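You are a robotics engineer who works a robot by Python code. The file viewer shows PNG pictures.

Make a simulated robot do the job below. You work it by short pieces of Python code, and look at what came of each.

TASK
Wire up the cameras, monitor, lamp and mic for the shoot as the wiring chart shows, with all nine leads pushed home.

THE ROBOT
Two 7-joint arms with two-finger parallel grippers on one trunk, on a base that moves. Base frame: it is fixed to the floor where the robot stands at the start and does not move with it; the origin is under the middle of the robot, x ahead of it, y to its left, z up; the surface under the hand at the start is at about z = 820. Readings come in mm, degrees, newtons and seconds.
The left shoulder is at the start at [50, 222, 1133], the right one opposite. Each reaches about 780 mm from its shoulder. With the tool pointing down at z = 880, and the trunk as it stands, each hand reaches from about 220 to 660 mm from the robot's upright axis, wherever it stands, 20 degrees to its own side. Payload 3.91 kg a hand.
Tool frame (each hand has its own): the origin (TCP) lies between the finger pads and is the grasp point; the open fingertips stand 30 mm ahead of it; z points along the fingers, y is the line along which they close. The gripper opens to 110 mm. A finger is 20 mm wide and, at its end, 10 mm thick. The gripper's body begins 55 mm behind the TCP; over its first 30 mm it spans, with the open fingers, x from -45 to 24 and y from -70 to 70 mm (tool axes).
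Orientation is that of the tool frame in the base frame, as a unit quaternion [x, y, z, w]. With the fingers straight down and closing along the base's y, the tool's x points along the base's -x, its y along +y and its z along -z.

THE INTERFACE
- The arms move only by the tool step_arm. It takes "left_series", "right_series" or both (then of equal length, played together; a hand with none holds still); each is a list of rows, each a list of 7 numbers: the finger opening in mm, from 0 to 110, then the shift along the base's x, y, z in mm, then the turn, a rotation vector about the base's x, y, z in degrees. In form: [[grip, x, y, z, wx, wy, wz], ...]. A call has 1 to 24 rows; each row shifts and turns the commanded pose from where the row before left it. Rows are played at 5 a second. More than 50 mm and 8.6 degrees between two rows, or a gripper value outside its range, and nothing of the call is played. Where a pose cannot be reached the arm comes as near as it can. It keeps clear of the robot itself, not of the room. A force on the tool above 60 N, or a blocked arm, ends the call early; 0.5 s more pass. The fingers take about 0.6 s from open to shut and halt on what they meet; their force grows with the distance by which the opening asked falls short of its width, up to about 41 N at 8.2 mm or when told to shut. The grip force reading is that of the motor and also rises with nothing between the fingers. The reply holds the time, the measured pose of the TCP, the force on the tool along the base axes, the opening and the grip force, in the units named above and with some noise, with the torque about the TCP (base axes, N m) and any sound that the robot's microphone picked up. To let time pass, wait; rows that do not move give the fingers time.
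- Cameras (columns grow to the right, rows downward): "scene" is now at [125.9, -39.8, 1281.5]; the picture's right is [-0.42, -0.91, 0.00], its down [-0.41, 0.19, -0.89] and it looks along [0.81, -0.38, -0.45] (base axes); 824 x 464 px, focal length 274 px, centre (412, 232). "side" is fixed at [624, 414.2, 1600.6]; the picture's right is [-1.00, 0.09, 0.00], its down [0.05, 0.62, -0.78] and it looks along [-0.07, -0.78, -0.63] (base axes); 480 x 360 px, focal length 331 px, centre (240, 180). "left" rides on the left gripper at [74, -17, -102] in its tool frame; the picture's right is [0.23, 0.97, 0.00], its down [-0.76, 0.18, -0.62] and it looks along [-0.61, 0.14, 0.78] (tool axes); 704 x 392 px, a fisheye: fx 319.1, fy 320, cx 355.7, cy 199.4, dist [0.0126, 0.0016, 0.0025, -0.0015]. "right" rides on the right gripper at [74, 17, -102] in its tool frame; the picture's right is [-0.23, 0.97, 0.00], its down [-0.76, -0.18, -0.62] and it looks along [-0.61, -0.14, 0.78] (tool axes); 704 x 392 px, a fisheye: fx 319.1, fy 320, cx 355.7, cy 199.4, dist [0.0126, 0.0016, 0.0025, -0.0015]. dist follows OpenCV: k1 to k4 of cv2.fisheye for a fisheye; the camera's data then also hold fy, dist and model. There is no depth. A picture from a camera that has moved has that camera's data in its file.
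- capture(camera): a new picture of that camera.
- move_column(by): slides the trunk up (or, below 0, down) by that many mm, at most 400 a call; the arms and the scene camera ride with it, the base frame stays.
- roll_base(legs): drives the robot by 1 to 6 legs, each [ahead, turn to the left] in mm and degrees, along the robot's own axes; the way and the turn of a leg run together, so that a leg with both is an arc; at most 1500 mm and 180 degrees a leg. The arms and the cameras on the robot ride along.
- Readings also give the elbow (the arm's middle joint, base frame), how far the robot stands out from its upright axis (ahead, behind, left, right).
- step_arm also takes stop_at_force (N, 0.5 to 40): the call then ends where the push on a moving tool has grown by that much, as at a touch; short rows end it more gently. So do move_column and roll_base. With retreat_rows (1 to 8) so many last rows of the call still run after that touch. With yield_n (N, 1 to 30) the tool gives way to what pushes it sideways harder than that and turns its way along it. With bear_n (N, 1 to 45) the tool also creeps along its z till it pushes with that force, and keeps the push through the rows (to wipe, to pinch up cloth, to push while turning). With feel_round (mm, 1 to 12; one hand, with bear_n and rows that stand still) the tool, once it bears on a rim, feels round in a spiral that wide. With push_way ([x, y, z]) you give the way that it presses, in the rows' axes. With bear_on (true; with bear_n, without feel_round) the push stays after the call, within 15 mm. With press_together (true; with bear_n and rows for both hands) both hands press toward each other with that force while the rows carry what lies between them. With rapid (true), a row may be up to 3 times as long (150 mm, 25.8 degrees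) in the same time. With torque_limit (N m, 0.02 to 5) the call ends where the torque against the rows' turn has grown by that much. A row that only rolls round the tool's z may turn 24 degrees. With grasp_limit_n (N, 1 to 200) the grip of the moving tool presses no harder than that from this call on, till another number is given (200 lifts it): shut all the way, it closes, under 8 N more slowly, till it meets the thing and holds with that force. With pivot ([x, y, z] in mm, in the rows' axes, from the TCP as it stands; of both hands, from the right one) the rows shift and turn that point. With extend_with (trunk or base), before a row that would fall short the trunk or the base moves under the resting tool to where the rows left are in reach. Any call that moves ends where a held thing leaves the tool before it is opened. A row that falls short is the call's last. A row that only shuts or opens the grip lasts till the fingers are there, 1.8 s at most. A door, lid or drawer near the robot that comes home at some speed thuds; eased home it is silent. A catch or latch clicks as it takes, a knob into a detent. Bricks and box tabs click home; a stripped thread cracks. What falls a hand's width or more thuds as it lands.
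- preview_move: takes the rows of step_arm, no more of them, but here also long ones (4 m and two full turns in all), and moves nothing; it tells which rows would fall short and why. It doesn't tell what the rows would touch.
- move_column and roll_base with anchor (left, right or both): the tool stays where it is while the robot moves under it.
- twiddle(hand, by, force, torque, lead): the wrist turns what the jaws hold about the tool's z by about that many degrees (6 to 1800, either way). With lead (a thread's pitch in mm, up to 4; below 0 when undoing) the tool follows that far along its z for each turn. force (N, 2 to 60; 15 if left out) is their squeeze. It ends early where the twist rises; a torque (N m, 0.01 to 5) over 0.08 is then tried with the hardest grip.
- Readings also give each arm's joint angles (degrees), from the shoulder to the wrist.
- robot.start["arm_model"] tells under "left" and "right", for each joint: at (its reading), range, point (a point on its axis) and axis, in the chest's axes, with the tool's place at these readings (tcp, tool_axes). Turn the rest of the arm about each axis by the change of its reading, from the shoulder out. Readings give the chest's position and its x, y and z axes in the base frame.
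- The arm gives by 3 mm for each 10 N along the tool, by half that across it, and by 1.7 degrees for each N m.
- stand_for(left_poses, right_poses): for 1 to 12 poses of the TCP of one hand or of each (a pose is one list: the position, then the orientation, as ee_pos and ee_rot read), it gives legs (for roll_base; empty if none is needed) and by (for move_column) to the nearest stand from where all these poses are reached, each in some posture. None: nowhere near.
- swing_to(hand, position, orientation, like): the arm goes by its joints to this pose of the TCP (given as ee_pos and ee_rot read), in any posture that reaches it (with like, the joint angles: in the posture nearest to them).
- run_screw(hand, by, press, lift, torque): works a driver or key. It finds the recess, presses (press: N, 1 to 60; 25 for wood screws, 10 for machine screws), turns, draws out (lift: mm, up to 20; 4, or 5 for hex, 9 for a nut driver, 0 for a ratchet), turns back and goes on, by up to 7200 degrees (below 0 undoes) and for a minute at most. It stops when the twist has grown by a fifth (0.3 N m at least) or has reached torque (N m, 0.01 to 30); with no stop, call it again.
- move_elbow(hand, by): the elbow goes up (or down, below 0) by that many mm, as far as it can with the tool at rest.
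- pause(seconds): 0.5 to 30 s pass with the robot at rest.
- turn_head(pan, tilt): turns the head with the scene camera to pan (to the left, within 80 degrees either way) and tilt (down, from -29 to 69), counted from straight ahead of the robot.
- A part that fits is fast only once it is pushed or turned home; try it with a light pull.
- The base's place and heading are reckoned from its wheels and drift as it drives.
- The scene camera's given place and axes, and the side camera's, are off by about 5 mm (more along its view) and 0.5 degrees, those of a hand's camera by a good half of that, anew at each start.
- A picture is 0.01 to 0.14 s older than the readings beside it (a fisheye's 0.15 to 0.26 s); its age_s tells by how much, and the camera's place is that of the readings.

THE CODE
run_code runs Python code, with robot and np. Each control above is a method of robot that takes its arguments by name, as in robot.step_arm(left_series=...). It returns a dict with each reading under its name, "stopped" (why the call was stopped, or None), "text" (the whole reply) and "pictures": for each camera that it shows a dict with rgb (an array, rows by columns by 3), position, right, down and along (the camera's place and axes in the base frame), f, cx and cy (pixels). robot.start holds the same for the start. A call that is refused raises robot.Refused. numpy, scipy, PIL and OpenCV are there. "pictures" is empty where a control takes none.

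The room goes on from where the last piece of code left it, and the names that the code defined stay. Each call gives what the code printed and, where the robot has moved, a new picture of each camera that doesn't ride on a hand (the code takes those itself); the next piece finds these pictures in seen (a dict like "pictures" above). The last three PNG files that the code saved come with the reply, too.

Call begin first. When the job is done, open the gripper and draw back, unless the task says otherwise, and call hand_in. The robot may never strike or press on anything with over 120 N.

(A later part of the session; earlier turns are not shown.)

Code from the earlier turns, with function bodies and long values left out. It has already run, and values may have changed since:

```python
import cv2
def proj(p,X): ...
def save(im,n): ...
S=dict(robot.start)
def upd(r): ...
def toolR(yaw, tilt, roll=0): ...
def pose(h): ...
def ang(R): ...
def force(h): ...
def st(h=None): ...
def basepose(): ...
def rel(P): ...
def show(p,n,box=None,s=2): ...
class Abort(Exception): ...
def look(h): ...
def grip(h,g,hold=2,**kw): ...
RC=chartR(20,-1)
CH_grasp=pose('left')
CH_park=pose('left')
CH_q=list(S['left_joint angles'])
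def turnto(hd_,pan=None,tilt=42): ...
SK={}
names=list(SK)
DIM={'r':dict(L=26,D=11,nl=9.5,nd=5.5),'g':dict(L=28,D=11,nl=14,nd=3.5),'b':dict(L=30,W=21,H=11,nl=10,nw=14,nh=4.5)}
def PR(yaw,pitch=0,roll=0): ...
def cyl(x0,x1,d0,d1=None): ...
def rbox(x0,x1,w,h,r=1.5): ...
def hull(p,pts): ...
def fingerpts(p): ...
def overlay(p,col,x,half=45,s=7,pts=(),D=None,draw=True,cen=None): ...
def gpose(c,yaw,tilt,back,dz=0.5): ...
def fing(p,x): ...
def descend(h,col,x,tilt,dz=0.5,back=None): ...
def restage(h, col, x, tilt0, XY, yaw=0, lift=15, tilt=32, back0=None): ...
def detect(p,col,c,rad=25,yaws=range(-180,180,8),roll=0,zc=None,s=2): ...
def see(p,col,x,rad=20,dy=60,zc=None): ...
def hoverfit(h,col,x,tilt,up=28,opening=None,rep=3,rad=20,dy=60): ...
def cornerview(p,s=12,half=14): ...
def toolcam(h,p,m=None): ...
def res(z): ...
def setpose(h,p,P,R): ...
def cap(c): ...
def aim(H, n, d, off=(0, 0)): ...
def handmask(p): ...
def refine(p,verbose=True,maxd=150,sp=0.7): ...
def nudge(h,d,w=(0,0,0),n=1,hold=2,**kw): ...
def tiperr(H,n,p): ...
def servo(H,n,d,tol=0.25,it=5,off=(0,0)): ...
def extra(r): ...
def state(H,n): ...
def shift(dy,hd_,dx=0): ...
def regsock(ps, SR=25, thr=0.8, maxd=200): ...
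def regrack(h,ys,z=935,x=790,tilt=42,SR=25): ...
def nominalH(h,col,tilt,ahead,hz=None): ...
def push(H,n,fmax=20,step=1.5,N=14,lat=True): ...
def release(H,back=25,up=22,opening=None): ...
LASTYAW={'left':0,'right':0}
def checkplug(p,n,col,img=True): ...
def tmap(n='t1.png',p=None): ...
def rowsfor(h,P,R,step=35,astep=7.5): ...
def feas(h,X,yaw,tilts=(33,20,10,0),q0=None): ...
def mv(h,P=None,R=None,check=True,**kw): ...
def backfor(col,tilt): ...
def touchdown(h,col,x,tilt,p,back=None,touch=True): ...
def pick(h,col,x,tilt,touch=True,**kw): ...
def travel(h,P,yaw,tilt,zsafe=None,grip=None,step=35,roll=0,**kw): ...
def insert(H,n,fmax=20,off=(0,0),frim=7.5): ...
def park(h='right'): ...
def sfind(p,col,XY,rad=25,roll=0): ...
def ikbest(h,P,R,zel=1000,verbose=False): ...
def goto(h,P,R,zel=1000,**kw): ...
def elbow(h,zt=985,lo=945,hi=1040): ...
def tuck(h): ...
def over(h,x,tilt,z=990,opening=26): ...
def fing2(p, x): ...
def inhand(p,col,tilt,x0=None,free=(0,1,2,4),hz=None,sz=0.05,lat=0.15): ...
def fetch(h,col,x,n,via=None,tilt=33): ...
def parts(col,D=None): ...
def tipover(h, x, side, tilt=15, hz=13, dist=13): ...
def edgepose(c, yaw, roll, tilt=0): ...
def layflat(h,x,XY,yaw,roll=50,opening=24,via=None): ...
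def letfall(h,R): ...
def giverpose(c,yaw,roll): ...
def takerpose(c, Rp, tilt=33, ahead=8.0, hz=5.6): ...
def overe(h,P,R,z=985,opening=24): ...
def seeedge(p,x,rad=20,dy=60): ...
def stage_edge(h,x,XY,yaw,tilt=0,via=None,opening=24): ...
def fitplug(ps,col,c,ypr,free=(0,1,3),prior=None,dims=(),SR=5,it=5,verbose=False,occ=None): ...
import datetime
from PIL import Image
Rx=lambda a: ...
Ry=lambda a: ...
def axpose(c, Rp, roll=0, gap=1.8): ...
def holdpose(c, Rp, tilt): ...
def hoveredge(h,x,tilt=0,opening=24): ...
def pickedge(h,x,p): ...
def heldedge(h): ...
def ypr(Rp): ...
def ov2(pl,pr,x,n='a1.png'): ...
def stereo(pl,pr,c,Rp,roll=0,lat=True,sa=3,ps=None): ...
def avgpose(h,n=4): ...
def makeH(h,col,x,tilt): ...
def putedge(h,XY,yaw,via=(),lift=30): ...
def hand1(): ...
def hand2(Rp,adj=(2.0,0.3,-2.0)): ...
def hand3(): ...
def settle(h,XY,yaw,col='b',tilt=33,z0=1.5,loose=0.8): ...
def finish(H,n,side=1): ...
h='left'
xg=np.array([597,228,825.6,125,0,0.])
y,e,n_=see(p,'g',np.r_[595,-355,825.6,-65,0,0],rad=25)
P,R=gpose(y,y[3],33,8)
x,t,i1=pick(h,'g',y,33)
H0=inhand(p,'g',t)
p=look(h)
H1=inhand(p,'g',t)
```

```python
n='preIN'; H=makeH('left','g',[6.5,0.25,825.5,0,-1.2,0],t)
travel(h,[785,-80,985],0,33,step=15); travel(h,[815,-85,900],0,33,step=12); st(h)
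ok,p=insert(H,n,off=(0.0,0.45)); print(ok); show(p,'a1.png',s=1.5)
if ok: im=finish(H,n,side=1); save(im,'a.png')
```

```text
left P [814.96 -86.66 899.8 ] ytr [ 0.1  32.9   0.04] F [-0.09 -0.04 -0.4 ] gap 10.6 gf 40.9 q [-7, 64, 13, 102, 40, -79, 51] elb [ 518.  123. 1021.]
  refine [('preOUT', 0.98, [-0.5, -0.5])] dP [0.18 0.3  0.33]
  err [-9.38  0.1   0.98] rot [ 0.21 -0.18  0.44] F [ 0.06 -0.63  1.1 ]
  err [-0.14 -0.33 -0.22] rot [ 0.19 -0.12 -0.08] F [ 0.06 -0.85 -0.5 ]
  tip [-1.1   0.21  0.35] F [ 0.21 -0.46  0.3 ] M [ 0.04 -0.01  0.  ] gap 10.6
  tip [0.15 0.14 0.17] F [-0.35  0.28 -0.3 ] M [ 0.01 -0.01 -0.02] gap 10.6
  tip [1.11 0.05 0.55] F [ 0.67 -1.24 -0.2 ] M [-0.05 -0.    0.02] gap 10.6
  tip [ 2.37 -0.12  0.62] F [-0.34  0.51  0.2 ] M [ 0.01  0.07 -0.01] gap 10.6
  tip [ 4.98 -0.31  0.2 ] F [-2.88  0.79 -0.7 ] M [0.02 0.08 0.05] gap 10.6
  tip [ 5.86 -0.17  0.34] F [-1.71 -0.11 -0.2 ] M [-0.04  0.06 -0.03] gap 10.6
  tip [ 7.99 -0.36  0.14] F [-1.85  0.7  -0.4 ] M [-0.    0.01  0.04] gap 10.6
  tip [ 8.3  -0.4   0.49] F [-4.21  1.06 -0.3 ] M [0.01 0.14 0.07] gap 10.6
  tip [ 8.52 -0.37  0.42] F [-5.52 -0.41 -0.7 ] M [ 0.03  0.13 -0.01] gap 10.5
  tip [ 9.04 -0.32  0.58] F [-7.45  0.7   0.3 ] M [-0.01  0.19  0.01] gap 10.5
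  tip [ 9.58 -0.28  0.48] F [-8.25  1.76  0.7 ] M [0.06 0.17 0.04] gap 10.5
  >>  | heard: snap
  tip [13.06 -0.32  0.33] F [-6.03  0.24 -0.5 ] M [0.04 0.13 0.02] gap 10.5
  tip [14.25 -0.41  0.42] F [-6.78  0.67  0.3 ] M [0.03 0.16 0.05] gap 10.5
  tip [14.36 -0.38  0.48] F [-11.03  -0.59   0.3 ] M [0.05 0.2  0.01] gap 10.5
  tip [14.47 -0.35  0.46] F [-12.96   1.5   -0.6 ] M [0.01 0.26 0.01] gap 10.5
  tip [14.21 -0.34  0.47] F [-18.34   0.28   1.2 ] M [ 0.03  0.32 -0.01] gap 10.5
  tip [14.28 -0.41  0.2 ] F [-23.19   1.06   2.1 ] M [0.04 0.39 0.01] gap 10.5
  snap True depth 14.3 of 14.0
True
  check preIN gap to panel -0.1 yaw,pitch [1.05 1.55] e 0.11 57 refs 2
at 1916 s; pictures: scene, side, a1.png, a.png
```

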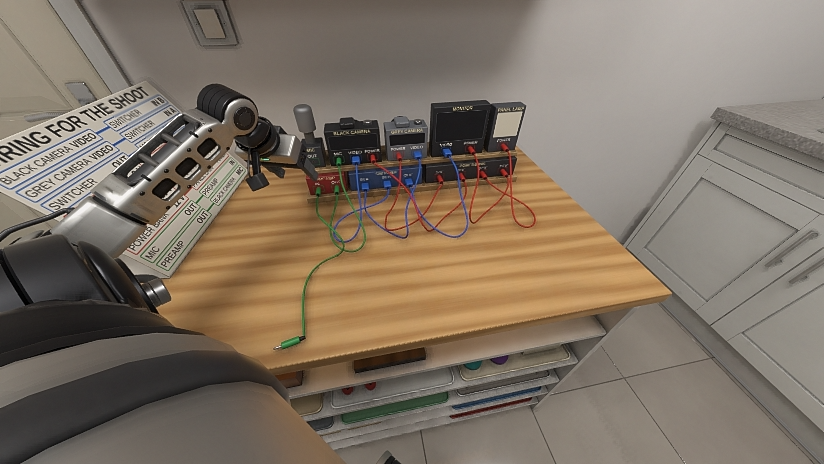

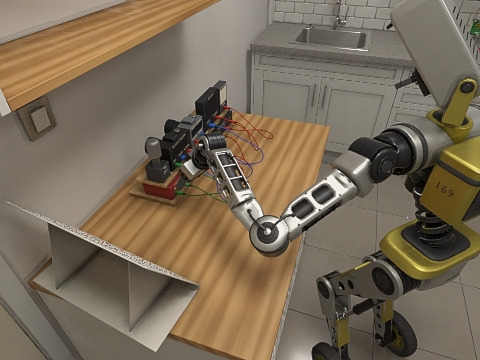

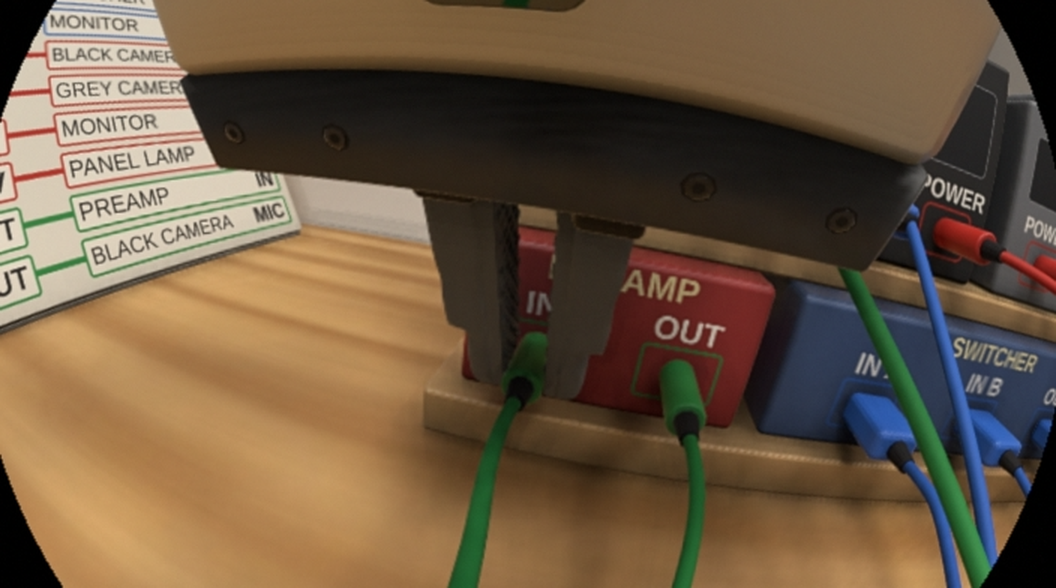

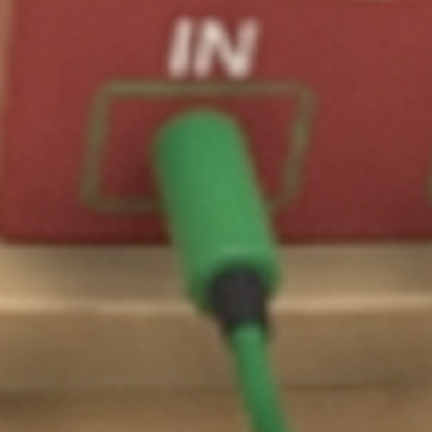

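```python
x=sfind(cap('scene'),'g',(485,-80),rad=30)
if np.cos(np.radians(x[3]-115))<0: x[3]+=180
x[3]%=360; print(x)
for XY,yaw in ((x[:2],x[3]),((560,-120),150),((600,-150),190),((640,-130),270),((560,-150),90),((640,-150),50)):
    P,R=gpose(XY,yaw,33,8); print(XY,yaw,[(np.round(q).astype(int).tolist(),round(e,1)) for q,e in (ikbest(h,P,R),ikbest(h,P+[0,0,30],R),ikbest(h,P+[0,0,100],R))])
```

```text
found [486.  -74.  825.6 100.    0.    0. ] 40
[486.  -74.  825.6 100.    0.    0. ]
[486. -74.] 100.0 [([62, 74, -94, 135, 78, -103, -150], np.float64(0.0)), ([78, 76, -105, 138, 84, -103, -149], np.float64(0.0)), ([119, 76, -132, 142, 101, -105, -150], np.float64(1.8))]
(560, -120) 150 [([35, 74, -53, 106, 95, -102, -135], np.float64(0.0)), ([45, 77, -60, 109, 100, -103, -134], np.float64(0.0)), ([98, 81, -107, 112, 112, -105, -132], np.float64(0.0))]
(600, -150) 190 [([9, 67, -14, 96, 97, -101, -111], np.float64(0.0)), ([11, 71, -15, 98, 102, -101, -109], np.float64(0.0)), ([21, 78, -19, 102, 112, -104, -104], np.float64(0.0))]
(640, -130) 270 [([-27, 39, 39, 115, 75, -87, -52], np.float64(0.0)), ([-24, 39, 42, 117, 77, -92, -49], np.float64(0.0)), ([-21, 45, 48, 121, 84, -101, -40], np.float64(0.0))]
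(560, -150) 90 [([80, 60, -106, 117, 82, -102, -165], np.float64(0.0)), ([88, 61, -110, 119, 87, -103, -165], np.float64(0.0)), ([107, 61, -118, 123, 98, -107, -165], np.float64(0.0))]
(640, -150) 50 [([69, 66, -94, 120, 55, -103, 152], np.float64(0.0)), ([81, 68, -102, 123, 60, -104, 153], np.float64(0.0)), ([108, 68, -119, 126, 73, -106, 152], np.float64(0.0))]
at 1916 s; pictures: none, as the robot has not moved
```

```python
n='mic'
mv(h,[740,-100,1010],toolR(-10,33),grip=25,fix=False)
over(h,x,33,z=930,opening=25)
x,t,i1=pick(h,'g',x,33); p=look(h); H0=inhand(p,'g',t); LASTYAW[h]=ang(pose(h)[1])[0]; print(LASTYAW)
travel(h,[550,-100,920],140,33,step=15); LASTYAW[h]=140; print(np.round(S[h+'_joint angles']))
travel(h,[590,-120,950],195,33,step=15); LASTYAW[h]=-165; print(np.round(S[h+'_joint angles']),ang(pose(h)[1]))
travel(h,[630,-130,975],-100,33,step=15); print(np.round(S[h+'_joint angles']))
travel(h,[690,-110,985],-40,33,step=15); print(np.round(S[h+'_joint angles']))
travel(h,[770,-95,980],0,33,step=15); travel(h,[SK[n][0]-95,SK[n][1],SK[n][2]+32],0,33,step=12); st(h)
p=look(h); H1=inhand(p,'g',t); save(np.hstack([i1[:448],H0['img'],H1['img']]),'a2.png'); show(p,'a1.png',s=1.5)
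```

```text
q [  58.   78.  -75.  141.   90. -114. -149.] elb [ 577.   86. 1118.]
  see [484.55 -70.41 825.6  103.55   0.     0.  ] score 41 e 0.08 64
  down z -0.4065073885131596 F [0.64 0.29 1.9 ] dxy [ 1.45 -2.21]
  gap 10.6 F [-0.09 -0.04 -0.8 ]
  inhand [6.92 0.27 5.71 0.   1.39 0.  ] e 0.05 12
{'left': np.float64(103.42518909018574), 'right': np.float64(38.74736770755578)}
[  16.   77.  -24.  119.   98. -115. -136.]
[  13.   99.  -28.  110.  126.  -83. -111.] [-164.83   32.87   -0.06]
[ 26. 120. -51. 120. 143. -42. -73.]
[ -3. 144. -42. 129. 143.   1. -12.]
Traceback (most recent call last):
  File "code164", line 9, in <module>
    travel(h,[770,-95,980],0,33,step=15); travel(h,[SK[n][0]-95,SK[n][1],SK[n][2]+32],0,33,step=12); st(h)
    ~~~~~~^^^^^^^^^^^^^^^^^^^^^^^^^^^^^^
  File "code65", line 16, in travel
    mv(h,P0+(P1-P0)*t,toolR(*(a0+(np.array([yaw,tilt,roll])-a0)*t)),grip=grip,fix=False,step=step,**kw)
    ~~^^^^^^^^^^^^^^^^^^^^^^^^^^^^^^^^^^^^^^^^^^^^^^^^^^^^^^^^^^^^^^^^^^^^^^^^^^^^^^^^^^^^^^^^^^^^^^^^^
  File "code64", line 7, in mv
    if 'every row is in reach' not in t: raise Abort('preview: '+t[:260])
                                         ^^^^^^^^^^^^^^^^^^^^^^^^^^^^^^^^
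Abort: preview: left hand would fall short: row 2, 3, 4, 5, 6 (row 2: joint 2, 5 at its end (1 is at the shoulder); short by 6.0 mm and 4.0 degrees; another posture of the arm reaches the last pose; with extend_with the robot looks for a place from which the rows are in reach
at 1945 s; pictures: scene, side
```

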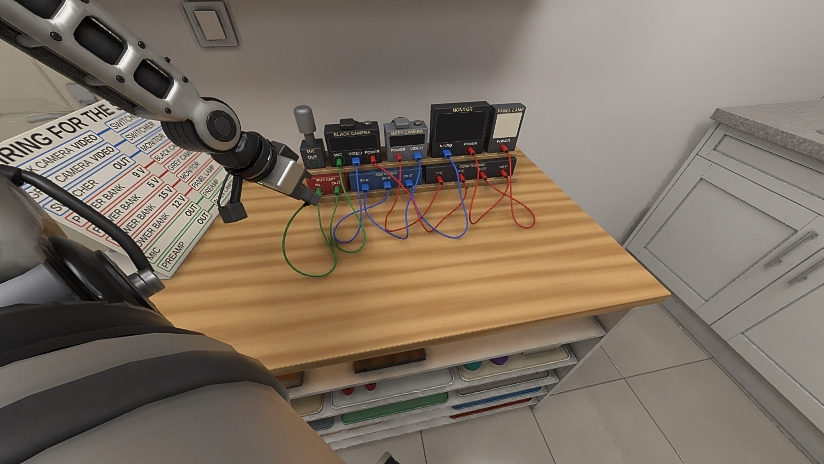

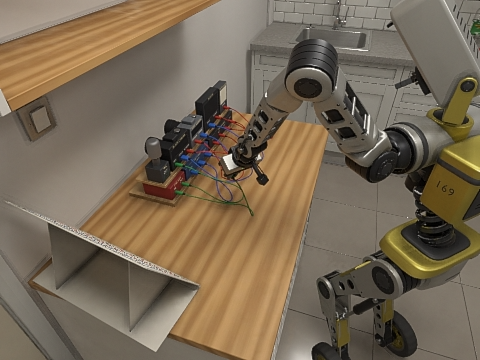

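```python
st(h)
for k in range(3):
    if S[h+'_elbow'][2]<1060: break
    r=robot.move_elbow(hand=h,by=float(max(-130,1010-S[h+'_elbow'][2]))); upd(r); st(h); print(r['stopped'],r['text'][:150])
```

```text
left P [ 688.17 -111.05  985.4 ] ytr [-40.    33.1   -0.06] F [-0.6  -0.38 -0.3 ] gap 10.6 gf 40.8 q [-3, 144, -42, 129, 143, 1, -12] elb [ 475.   48. 1381.]
left P [ 688.27 -110.78  985.3 ] ytr [-39.79  32.97   0.08] F [ 0.41  0.3  -0.4 ] gap 10.6 gf 41.2 q [-3, 144, -42, 129, 143, 1, -12] elb [ 475.   48. 1381.]
None clock: 1945.6
left_ee_pos: [571.1, -385.2, 985.3]
left_ee_rot: [0.509, 0.813, -0.15, 0.241]
left_contact_force: [0.5, 0.1, -0.4]
left_moment: [0.01, 0
left P [ 688.32 -110.88  985.3 ] ytr [-40.06  32.87   0.1 ] F [-0.03 -0.67 -0.2 ] gap 10.6 gf 40.3 q [-3, 144, -42, 129, 143, 1, -12] elb [ 474.   52. 1382.]
None clock: 1946.1
left_ee_pos: [571.1, -385.3, 985.3]
left_ee_rot: [0.511, 0.812, -0.15, 0.24]
left_contact_force: [-0.3, -0.6, -0.2]
left_moment: [0.01, 
left P [ 688.22 -110.92  985.3 ] ytr [-40.06  32.87   0.1 ] F [ 0.28  0.35 -0.9 ] gap 10.6 gf 41.4 q [-3, 144, -42, 129, 143, 1, -12] elb [ 475.   53. 1383.]
None clock: 1946.6
left_ee_pos: [571.0, -385.3, 985.3]
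left_ee_rot: [0.511, 0.812, -0.15, 0.24]
left_contact_force: [0.4, 0.2, -0.9]
left_moment: [0.04, 0.
at 1947 s; pictures: scene, side
```

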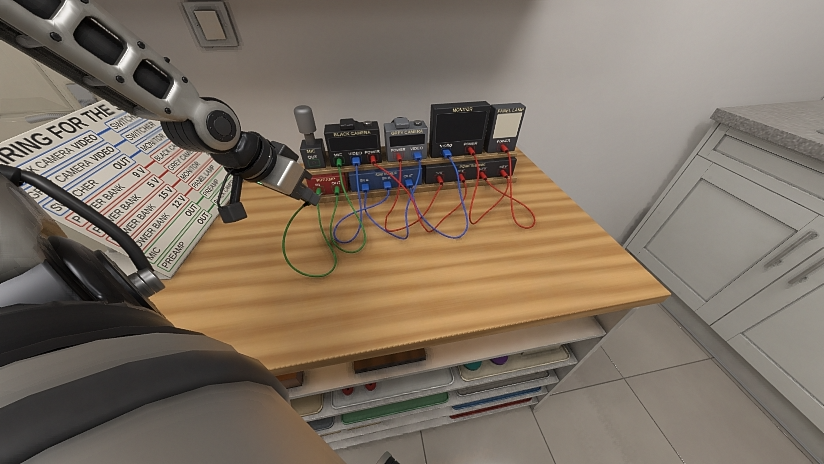

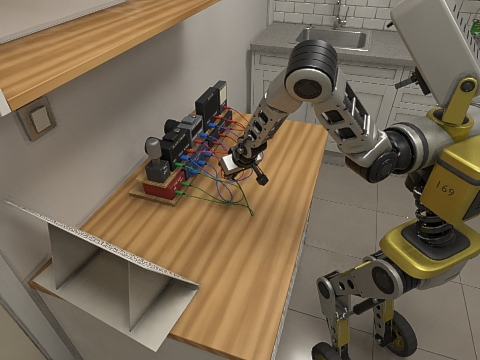

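```python
mv(h,[680,-150,975],toolR(-55,5),fix=False,step=15); st(h)
for k in range(4):
    if S[h+'_elbow'][2]<1060: break
    r=robot.move_elbow(hand=h,by=float(max(-130,1010-S[h+'_elbow'][2]))); upd(r); st(h)
```

```text
left P [ 681.37 -150.43  976.2 ] ytr [-55.     5.12  -0.07] F [-0.13 -0.93  1.1 ] gap 10.6 gf 41.0 q [-15, 134, -14, 113, 127, -44, 0] elb [ 524.   40. 1344.]
left P [ 681.69 -150.18  976.1 ] ytr [-54.99   5.14   0.09] F [ 0.06  0.36 -1.  ] gap 10.6 gf 40.8 q [-7, 103, 1, 113, 98, -74, 14] elb [ 549.  119. 1212.]
left P [ 681.74 -150.04  975.7 ] ytr [-54.84   5.2   -0.17] F [-0.09 -1.03  0.  ] gap 10.6 gf 41.2 q [-22, 93, 24, 113, 92, -86, 15] elb [ 554.  126. 1159.]
left P [ 681.74 -150.04  975.8 ] ytr [-54.93   4.94  -0.22] F [0.1  0.26 0.2 ] gap 10.6 gf 41.0 q [-23, 93, 26, 113, 92, -86, 15] elb [ 555.  125. 1159.]
left P [ 681.65 -150.08  975.7 ] ytr [-55.     5.29  -0.09] F [-0.55 -0.25  1.  ] gap 10.6 gf 41.1 q [-24, 93, 27, 113, 93, -87, 15] elb [ 554.  124. 1153.]
at 1953 s; pictures: scene, side
```

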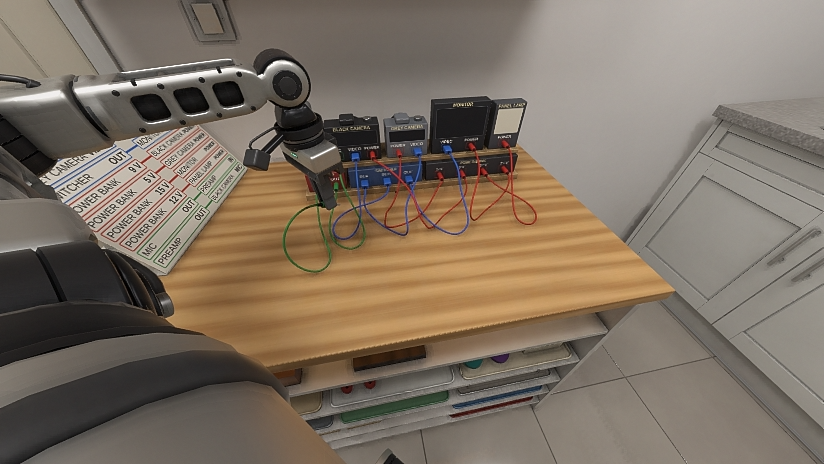

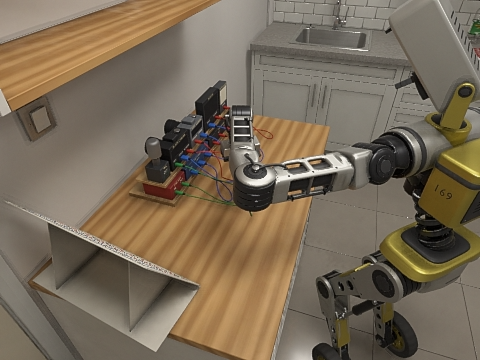

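```python
LASTYAW[h]=-55
mv(h,[690,-230,975],toolR(-50,10),fix=False,step=15); st(h)
r=robot.move_elbow(hand=h,by=float(max(-130,1000-S[h+'_elbow'][2]))); upd(r); st(h)
travel(h,[740,-170,985],-20,28,step=12); st(h)
travel(h,[780,-105,980],0,33,step=12); travel(h,[SK[n][0]-95,SK[n][1],SK[n][2]+32],0,33,step=12); st(h)
p=look(h); H1=inhand(p,'g',t); save(np.hstack([i1[:448],H0['img'],H1['img']]),'a2.png'); show(p,'a1.png',s=1.5)
```

```text
left P [ 690.57 -231.63  973.9 ] ytr [-50.07   9.32  -0.13] F [ 0.4  -0.15  0.3 ] gap 10.6 gf 41.1 q [-39, 114, 30, 108, 100, -65, 27] elb [ 582.   55. 1240.]
left P [ 690.59 -231.18  974.4 ] ytr [-49.57   9.43   0.06] F [-0.61 -0.6   0.5 ] gap 10.6 gf 41.2 q [-63, 106, 61, 108, 92, -77, 28] elb [ 591.   68. 1180.]
left P [ 739.83 -168.16  984.9 ] ytr [-20.39  28.13  -0.22] F [ 0.54  0.02 -0.6 ] gap 10.6 gf 40.6 q [-57, 90, 58, 117, 67, -73, 56] elb [ 550.  132. 1152.]
left P [827.81 -97.87 956.2 ] ytr [-0.08 33.18 -0.09] F [-0.31  0.19 -0.6 ] gap 10.6 gf 41.0 q [6, 63, 11, 101, 41, -88, 46] elb [ 537.  102. 1018.]
  inhand [7.05 0.45 5.7  0.   1.1  0.  ] e 0.07 18
at 1963 s; pictures: scene, side, a2.png, a1.png
```

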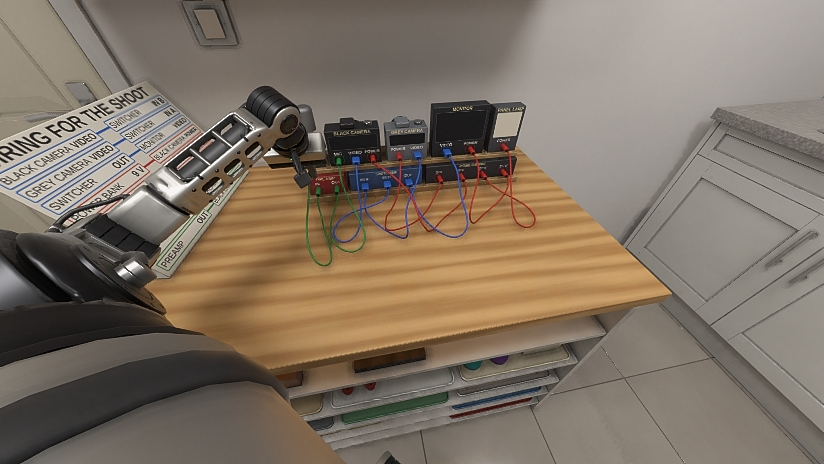

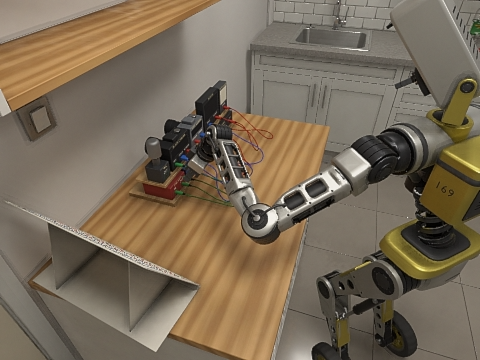

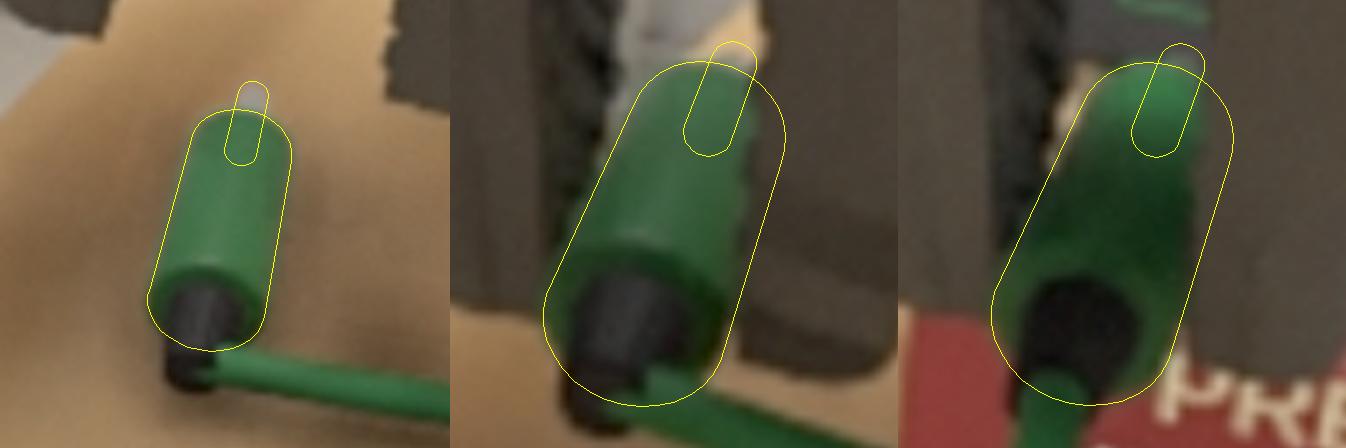

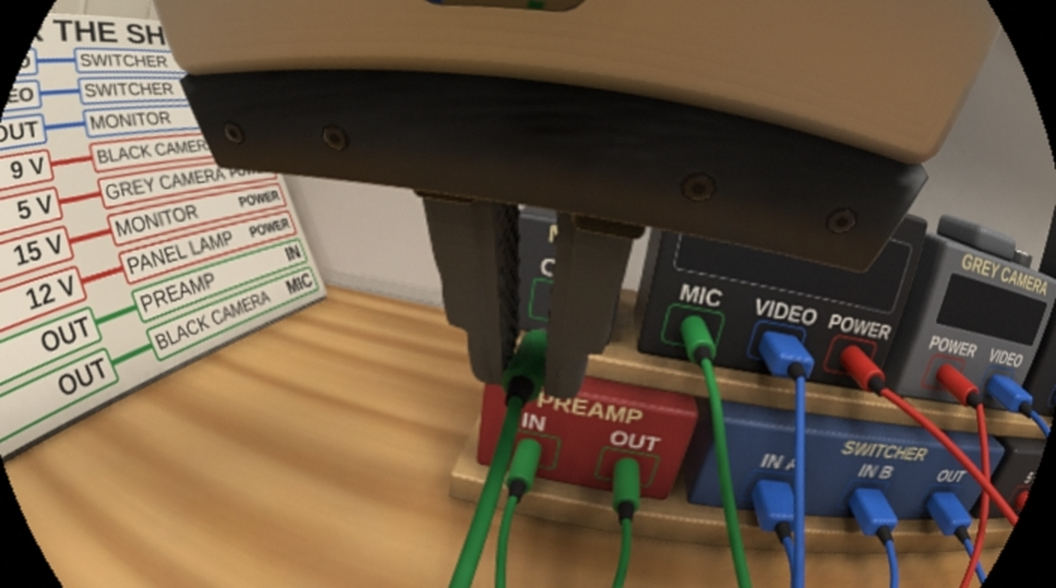

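```python
H=makeH('left','g',(H0['x']+H1['x'])/2,t)
ok,p=insert(H,'mic',off=(-0.05,0.7)); print(ok); show(p,'a1.png',s=1.5)
if ok: im=finish(H,'mic',side=-1); save(im,'a.png')
```

```text
refine [('preOUT', 0.97, [-0.5, 0.1]), ('bMIC', 0.98, [-0.3, -0.2]), ('bVID', 0.97, [-0.1, -0.1]), ('bPOW', 0.97, [0.2, -0.1])] dP [-0.23  0.29  0.19]
  err [-10.52  -0.45  -0.55] rot [-0.09  0.21  0.03] F [-0.09 -0.04  0.  ]
  err [ 0.4  -0.62 -0.61] rot [-0.12  0.14  0.04] F [0.65 0.51 0.3 ]
  err [ 0.42 -0.6  -0.59] rot [-0.12  0.14  0.04] F [-0.92  0.57 -0.6 ]
  err [-1.44  1.13  0.71] rot [-0.15  0.18  0.04] F [-0.3   0.41  0.1 ]
  tip [-2.61  0.72  1.19] F [-0.72 -0.11 -1.  ] M [0.01 0.   0.03] gap 10.6
  tip [-1.18 -0.59  0.9 ] F [ 1.05  0.58 -1.2 ] M [-0.01  0.02  0.03] gap 10.6
  tip [ 0.64 -0.78  0.68] F [ 0.42  0.52 -1.  ] M [-0.02  0.    0.04] gap 10.6
  tip [ 1.61 -0.22  0.89] F [-0.33 -1.46 -0.9 ] M [-0.04  0.01 -0.04] gap 10.6
  tip [ 2.74 -0.35  0.84] F [-2.23  0.09 -0.6 ] M [0.03 0.07 0.01] gap 10.6
  tip [ 3.94 -0.3   0.93] F [-3.29  0.49  0.7 ] M [-0.01  0.08  0.05] gap 10.6
  tip [ 5.8  -0.31  0.72] F [-2.65 -0.21 -0.6 ] M [ 0.    0.04 -0.01] gap 10.6
  tip [ 7.18 -0.46  0.74] F [-3.64 -0.44 -0.9 ] M [-0.02  0.11 -0.03] gap 10.6
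  tip [ 7.7  -0.27  0.72] F [-5.11 -0.11 -0.5 ] M [-0.01  0.12  0.01] gap 10.6
  tip [ 8.81 -0.43  0.64] F [-7.46  0.25 -0.5 ] M [ 0.02  0.13 -0.02] gap 10.6
  tip [ 9.17 -0.42  0.69] F [-8.28  0.11  0.4 ] M [ 0.02  0.2  -0.01] gap 10.6
  tip [11.4  -0.4   0.66] F [-7.16  0.06 -0.6 ] M [0.04 0.21 0.02] gap 10.6
  >>  | heard: snap
  tip [13.32 -0.35  0.71] F [-6.99 -0.3   0.1 ] M [-0.03  0.19  0.04] gap 10.6
  tip [13.64 -0.62  0.49] F [-10.39   0.91   0.8 ] M [0.04 0.17 0.  ] gap 10.6
  tip [13.84 -0.7   0.33] F [-13.88  -0.12  -0.6 ] M [-0.03  0.28 -0.03] gap 10.6
  tip [13.88 -0.72  0.33] F [-19.12   0.81  -0.7 ] M [-0.02  0.36  0.04] gap 10.6
  tip [13.66 -0.57  0.4 ] F [-21.48   1.17   0.1 ] M [-0.01  0.42  0.03] gap 10.6
  snap True depth 13.7 of 14.0
True
  check mic gap to panel 0.6 yaw,pitch [-1.73  2.91] e 0.15 59 refs 4
at 1994 s; pictures: scene, side, a1.png, a.png
```

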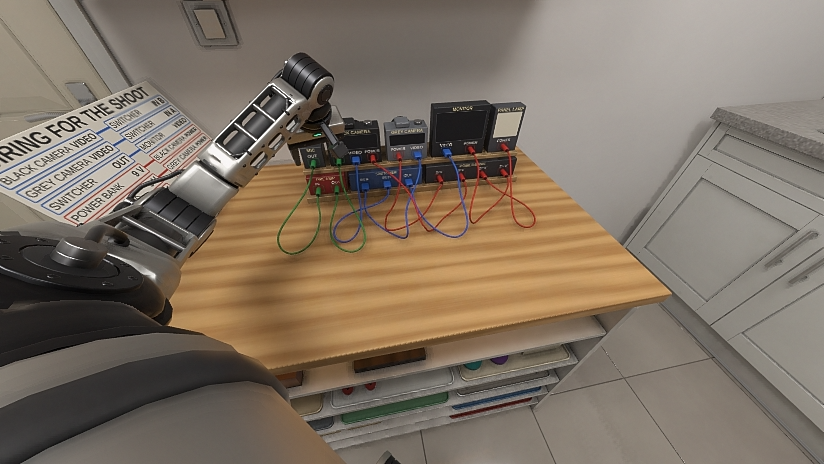

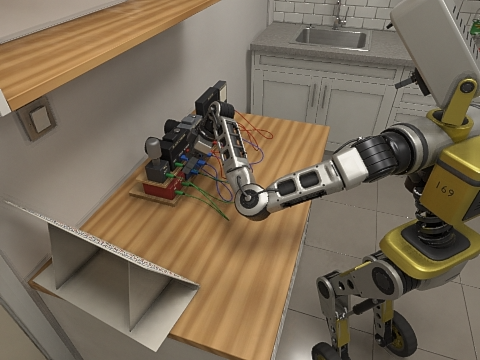

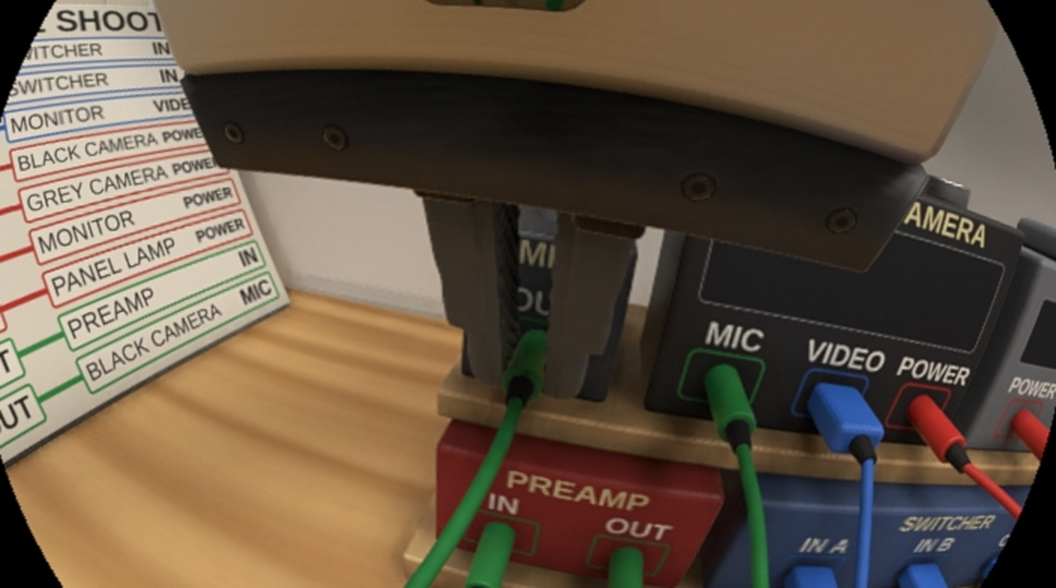

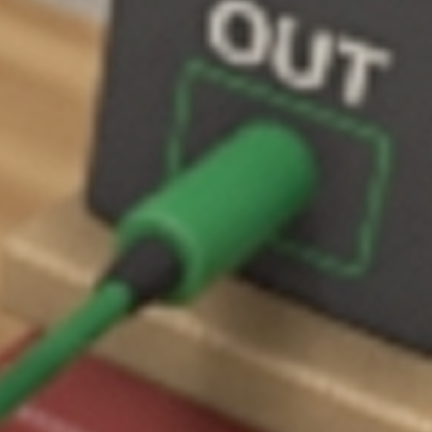

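```python
mv(h,[740,-110,1020],toolR(0,33),fix=False)
mv(h,[740,-90,1010],toolR(55,62),grip=110,fix=False); pc=look(h); show(pc,'a1.png',s=1.6)
mv(h,[720,-110,1030],toolR(0,40),grip=40,fix=False); tuck('left')
Image.fromarray(robot.start['pictures']['scene']['rgb']).resize((1236,696)).save('a2.png'); p=tmap()
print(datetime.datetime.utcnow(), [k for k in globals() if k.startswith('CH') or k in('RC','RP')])
```

```text
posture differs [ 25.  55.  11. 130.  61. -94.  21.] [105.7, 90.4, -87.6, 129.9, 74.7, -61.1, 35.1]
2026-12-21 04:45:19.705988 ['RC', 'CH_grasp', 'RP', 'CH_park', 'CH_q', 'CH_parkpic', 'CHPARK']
at 2006 s; pictures: scene, side, a1.png, a2.png, t1.png
```

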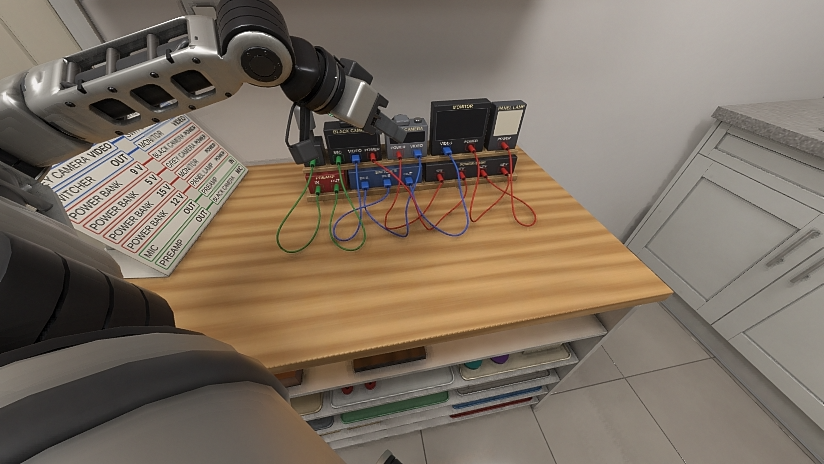

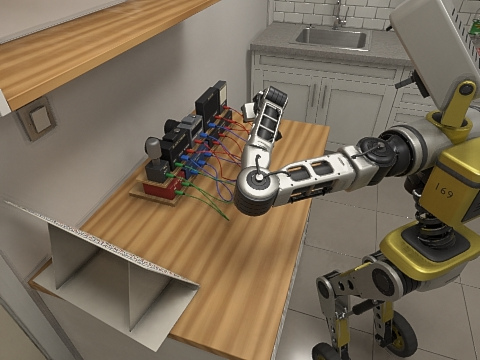

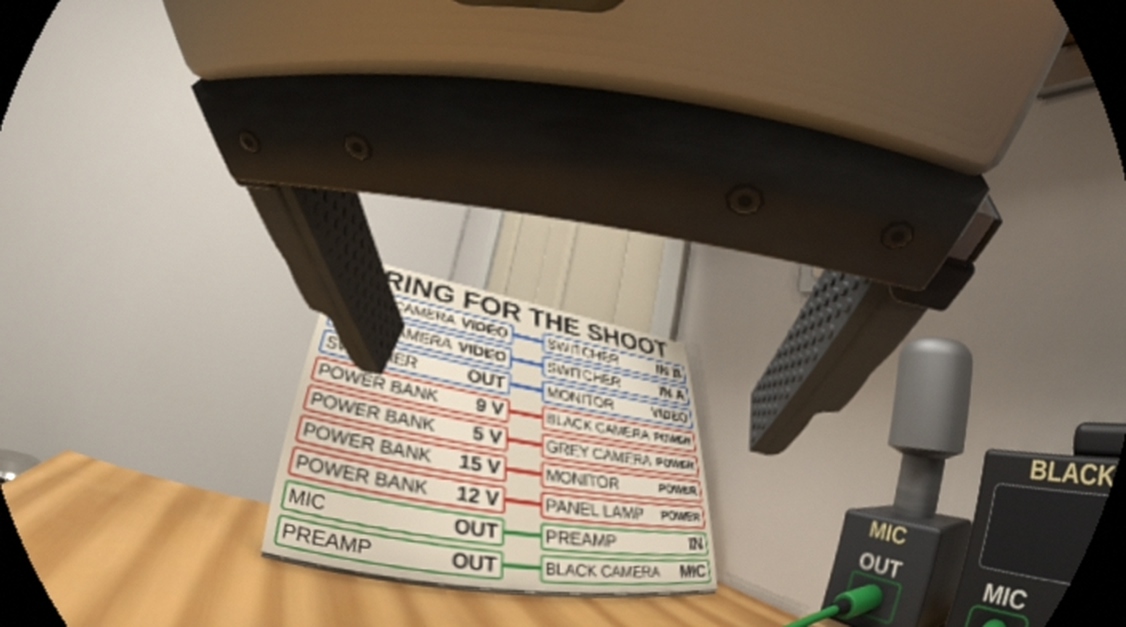

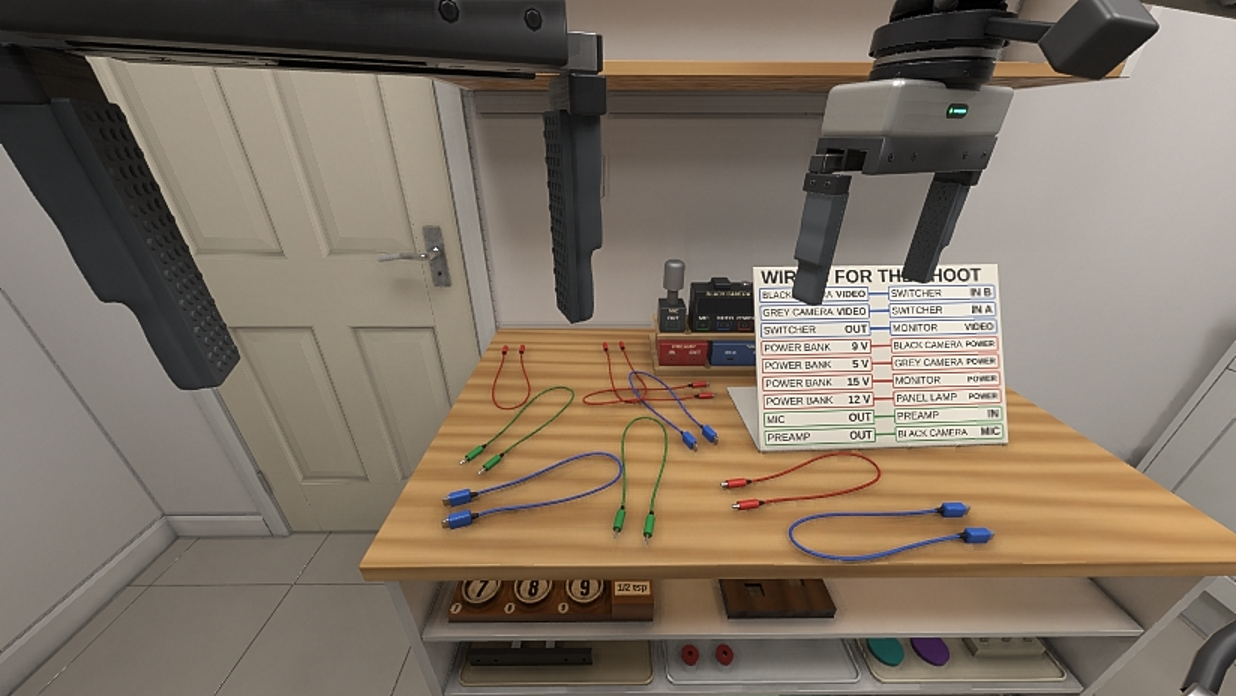

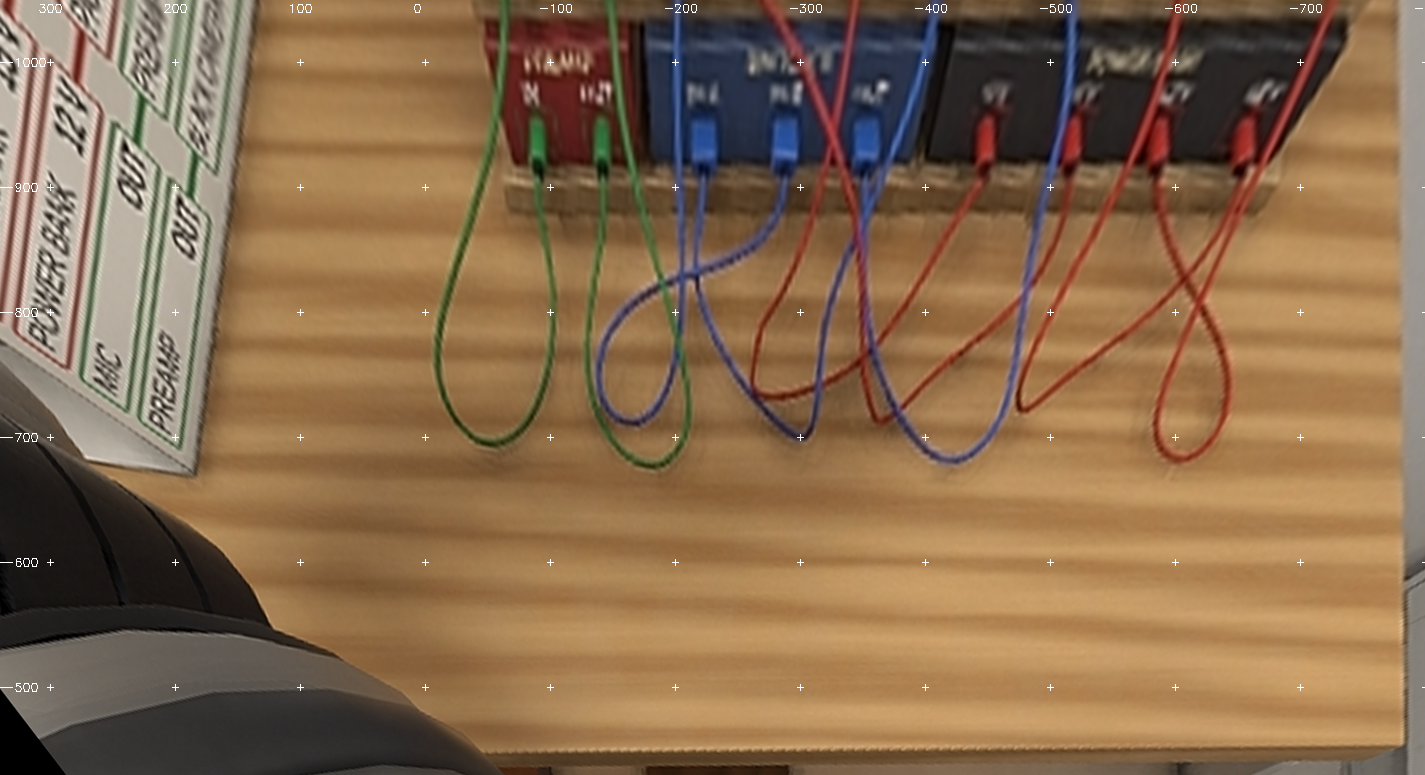

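```python
print(CH_grasp,CH_park,CH_q,RC,sep='\n')
b,hd=basepose(); goto('right',rel([300,-520,1080]),toolR(hd-20,50)); grip('right',30,hold=0)
turnto(-15,pan=5); st()
goto('left',[740,-200,1010],toolR(0,42)); elbow('left')
print(regrack('left',[-230,-100],z=985,x=755,SR=20)); print(regrack('left',[-60,-160,-260],z=985,x=755,SR=5)); st()
```

```text
(array([ 733.89, -226.57,  969.3 ]), array([[-0.49,  0.86, -0.12],
       [ 0.31,  0.04, -0.95],
       [-0.82, -0.5 , -0.29]]))
(array([694.16, 272.41, 970.7 ]), array([[-0.39,  0.11,  0.91],
       [-0.42,  0.86, -0.29],
       [-0.82, -0.5 , -0.29]]))
[-20.8, 49.5, 42.2, 91.7, 94.5, -40.7, -12.0]
[[-0.49  0.86 -0.12]
 [ 0.32  0.05 -0.95]
 [-0.81 -0.5  -0.3 ]]
  posture differs [ -12.   47.   66.  130.   59. -101.   10.] [-65.2, 54.5, 91.5, 130.1, 72.8, -69.7, 24.1]
left P [ 632.03   23.13 1100.7 ] ytr [-24.29  50.18   0.07] F [-0.18 -0.08  0.2 ] gap 39.6 gf 0.0 q [106, 90, -87, 130, 75, -62, 35] elb [ 328.  302. 1148.]
right P [ 293.66 -765.68 1081.  ] ytr [-34.54  50.21   0.06] F [ 0.65  0.51 -1.2 ] gap 30.6 gf 0.0 q [-65, 54, 91, 130, 73, -70, 24] elb [ -80. -620. 1072.]
base [ 126.14 -186.64] -14.4 out [467.0, 293.0, 582.0, 566.0] chest [ 130.4  -185.38 1141.  ] travel [-383.0, 100.0] t 2012.9
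regsock 11 [0.78 4.53 0.31] res 0.36 0.8
[0.78 4.53 0.31]
regsock 18 [ 0.11 -0.12 -0.16] res 0.46 1.7
[ 0.11 -0.12 -0.16]
left P [ 754.32 -261.51  984.3 ] ytr [ 0.2  41.67  0.09] F [ 0.13 -0.05 -0.7 ] gap 109.7 gf 0.0 q [63, 9, -51, 77, 16, -92, 57] elb [ 504.  -22. 1023.]
right P [ 291.44 -768.48 1081.  ] ytr [-34.68  50.21   0.06] F [-0.07  0.41  0.  ] gap 30.6 gf 0.1 q [-66, 54, 90, 130, 72, -68, 24] elb [ -81. -620. 1080.]
base [ 125.32 -189.05] -14.6 out [666.0, 293.0, 325.0, 566.0] chest [ 129.45 -185.56 1149.2 ] travel [-391.0, 92.0] t 2023.2
at 2023 s; pictures: scene, side
```

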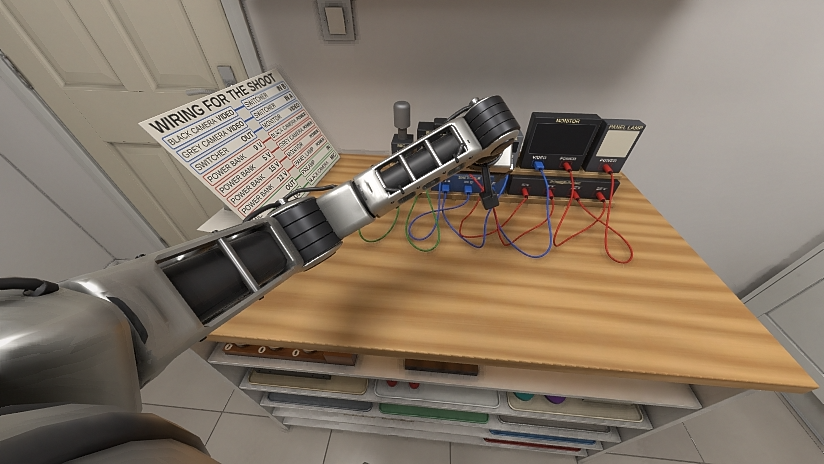

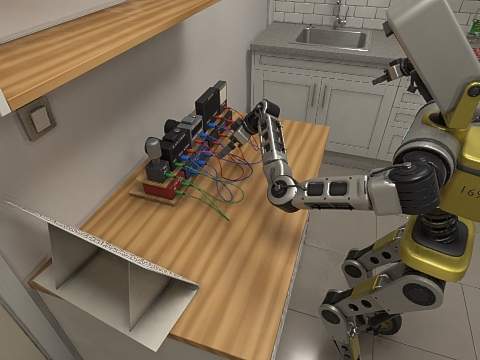

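```python
COLS={n:('g' if n in('mic','bMIC','preIN','preOUT') else 'b' if n in('INA','INB','OUT','bVID','gVID','mVID') else 'r') for n in names}
def survey(ps,fn='a1.png'):
    qs=[refine(p,verbose=False,maxd=200)[0] for p in ps]; tiles=[]; res={}
    for n in sorted(names,key=lambda n:(-SK[n][2],-SK[n][1])):
        col=COLS[n]; L=DIM[col]['L']; c=SK[n]+[-L/2,0,0]; best=None
        for q in qs:
            uv=proj(q,c); v=c-q['position']
            if not(40<uv[0]<665 and 40<uv[1]<355) or np.linalg.norm(v)>380: continue
            hm=handmask(q); u,w=int(uv[0]),int(uv[1])
            if (hm[w-9:w+10,u-12:u+13]>30).any(): continue
            side=np.hypot(v[1],v[2])/np.linalg.norm(v); sc=side/np.linalg.norm(v)*(0.3+abs(v[1])/np.linalg.norm(v))
            if best is None or sc>best[0]: best=(sc,q)
        if best is None: im=np.zeros((156,156,3),np.uint8); res[n]=None
        else:
            x,e,k,_=fitplug([best[1]],col,c,[0,0,0],free=(0,),occ=fing,SR=3); res[n]=(round(SK[n][0]-x[0]-L/2,1),round(e,2))
            im=overlay(best[1],col,x,s=3,half=26,draw=False).copy()
        cv2.putText(im,n,(3,150),0,0.5,(255,255,0),1); tiles.append(im)
    save(np.vstack([np.hstack(tiles[:9]),np.hstack(tiles[9:])]),fn); print(res)
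ps=[]
for y_ in (-120,-260,-380,-470):
    try: mv(h,[775 if y_>-400 else 755,y_,985],toolR(-8 if y_<-400 else 0,45),grip=110,fix=False); ps.append(look(h))
    except Abort as e: print(y_,e)
survey(ps); show(ps[-1],'a2.png',s=1.5)
```

```text
-470 preview: left hand would fall short: row 2, 3 (row 2: joint 2 at its end (1 is at the shoulder); short by 19.0 mm and 2.0 degrees; no clear posture reaches the last pose from here; it does with the base 100.0 mm ahead and 0.0 to the left; with extend_with the robot loo
{'mic': (np.float64(-0.1), 0.28), 'bMIC': (np.float64(0.9), 0.19), 'bVID': (np.float64(1.5), 0.26), 'bPOW': (np.float64(-0.4), 0.39), 'gPOW': (np.float64(-0.3), 0.32), 'gVID': (np.float64(0.1), 0.25), 'mVID': (np.float64(-0.2), 0.19), 'mPOW': (np.float64(-1.2), 0.29), 'lamp': (np.float64(-1.6), 0.12), 'preIN': (np.float64(0.8), 0.2), 'preOUT': (np.float64(1.3), 0.22), 'INA': (np.float64(1.3), 0.18), 'INB': (np.float64(0.5), 0.3), 'OUT': (np.float64(-0.0), 0.5), 'p5': (np.float64(-0.5), 0.21), 'p9': None, 'p12': None, 'p15': None}
at 2029 s; pictures: scene, side, a1.png, a2.png
```

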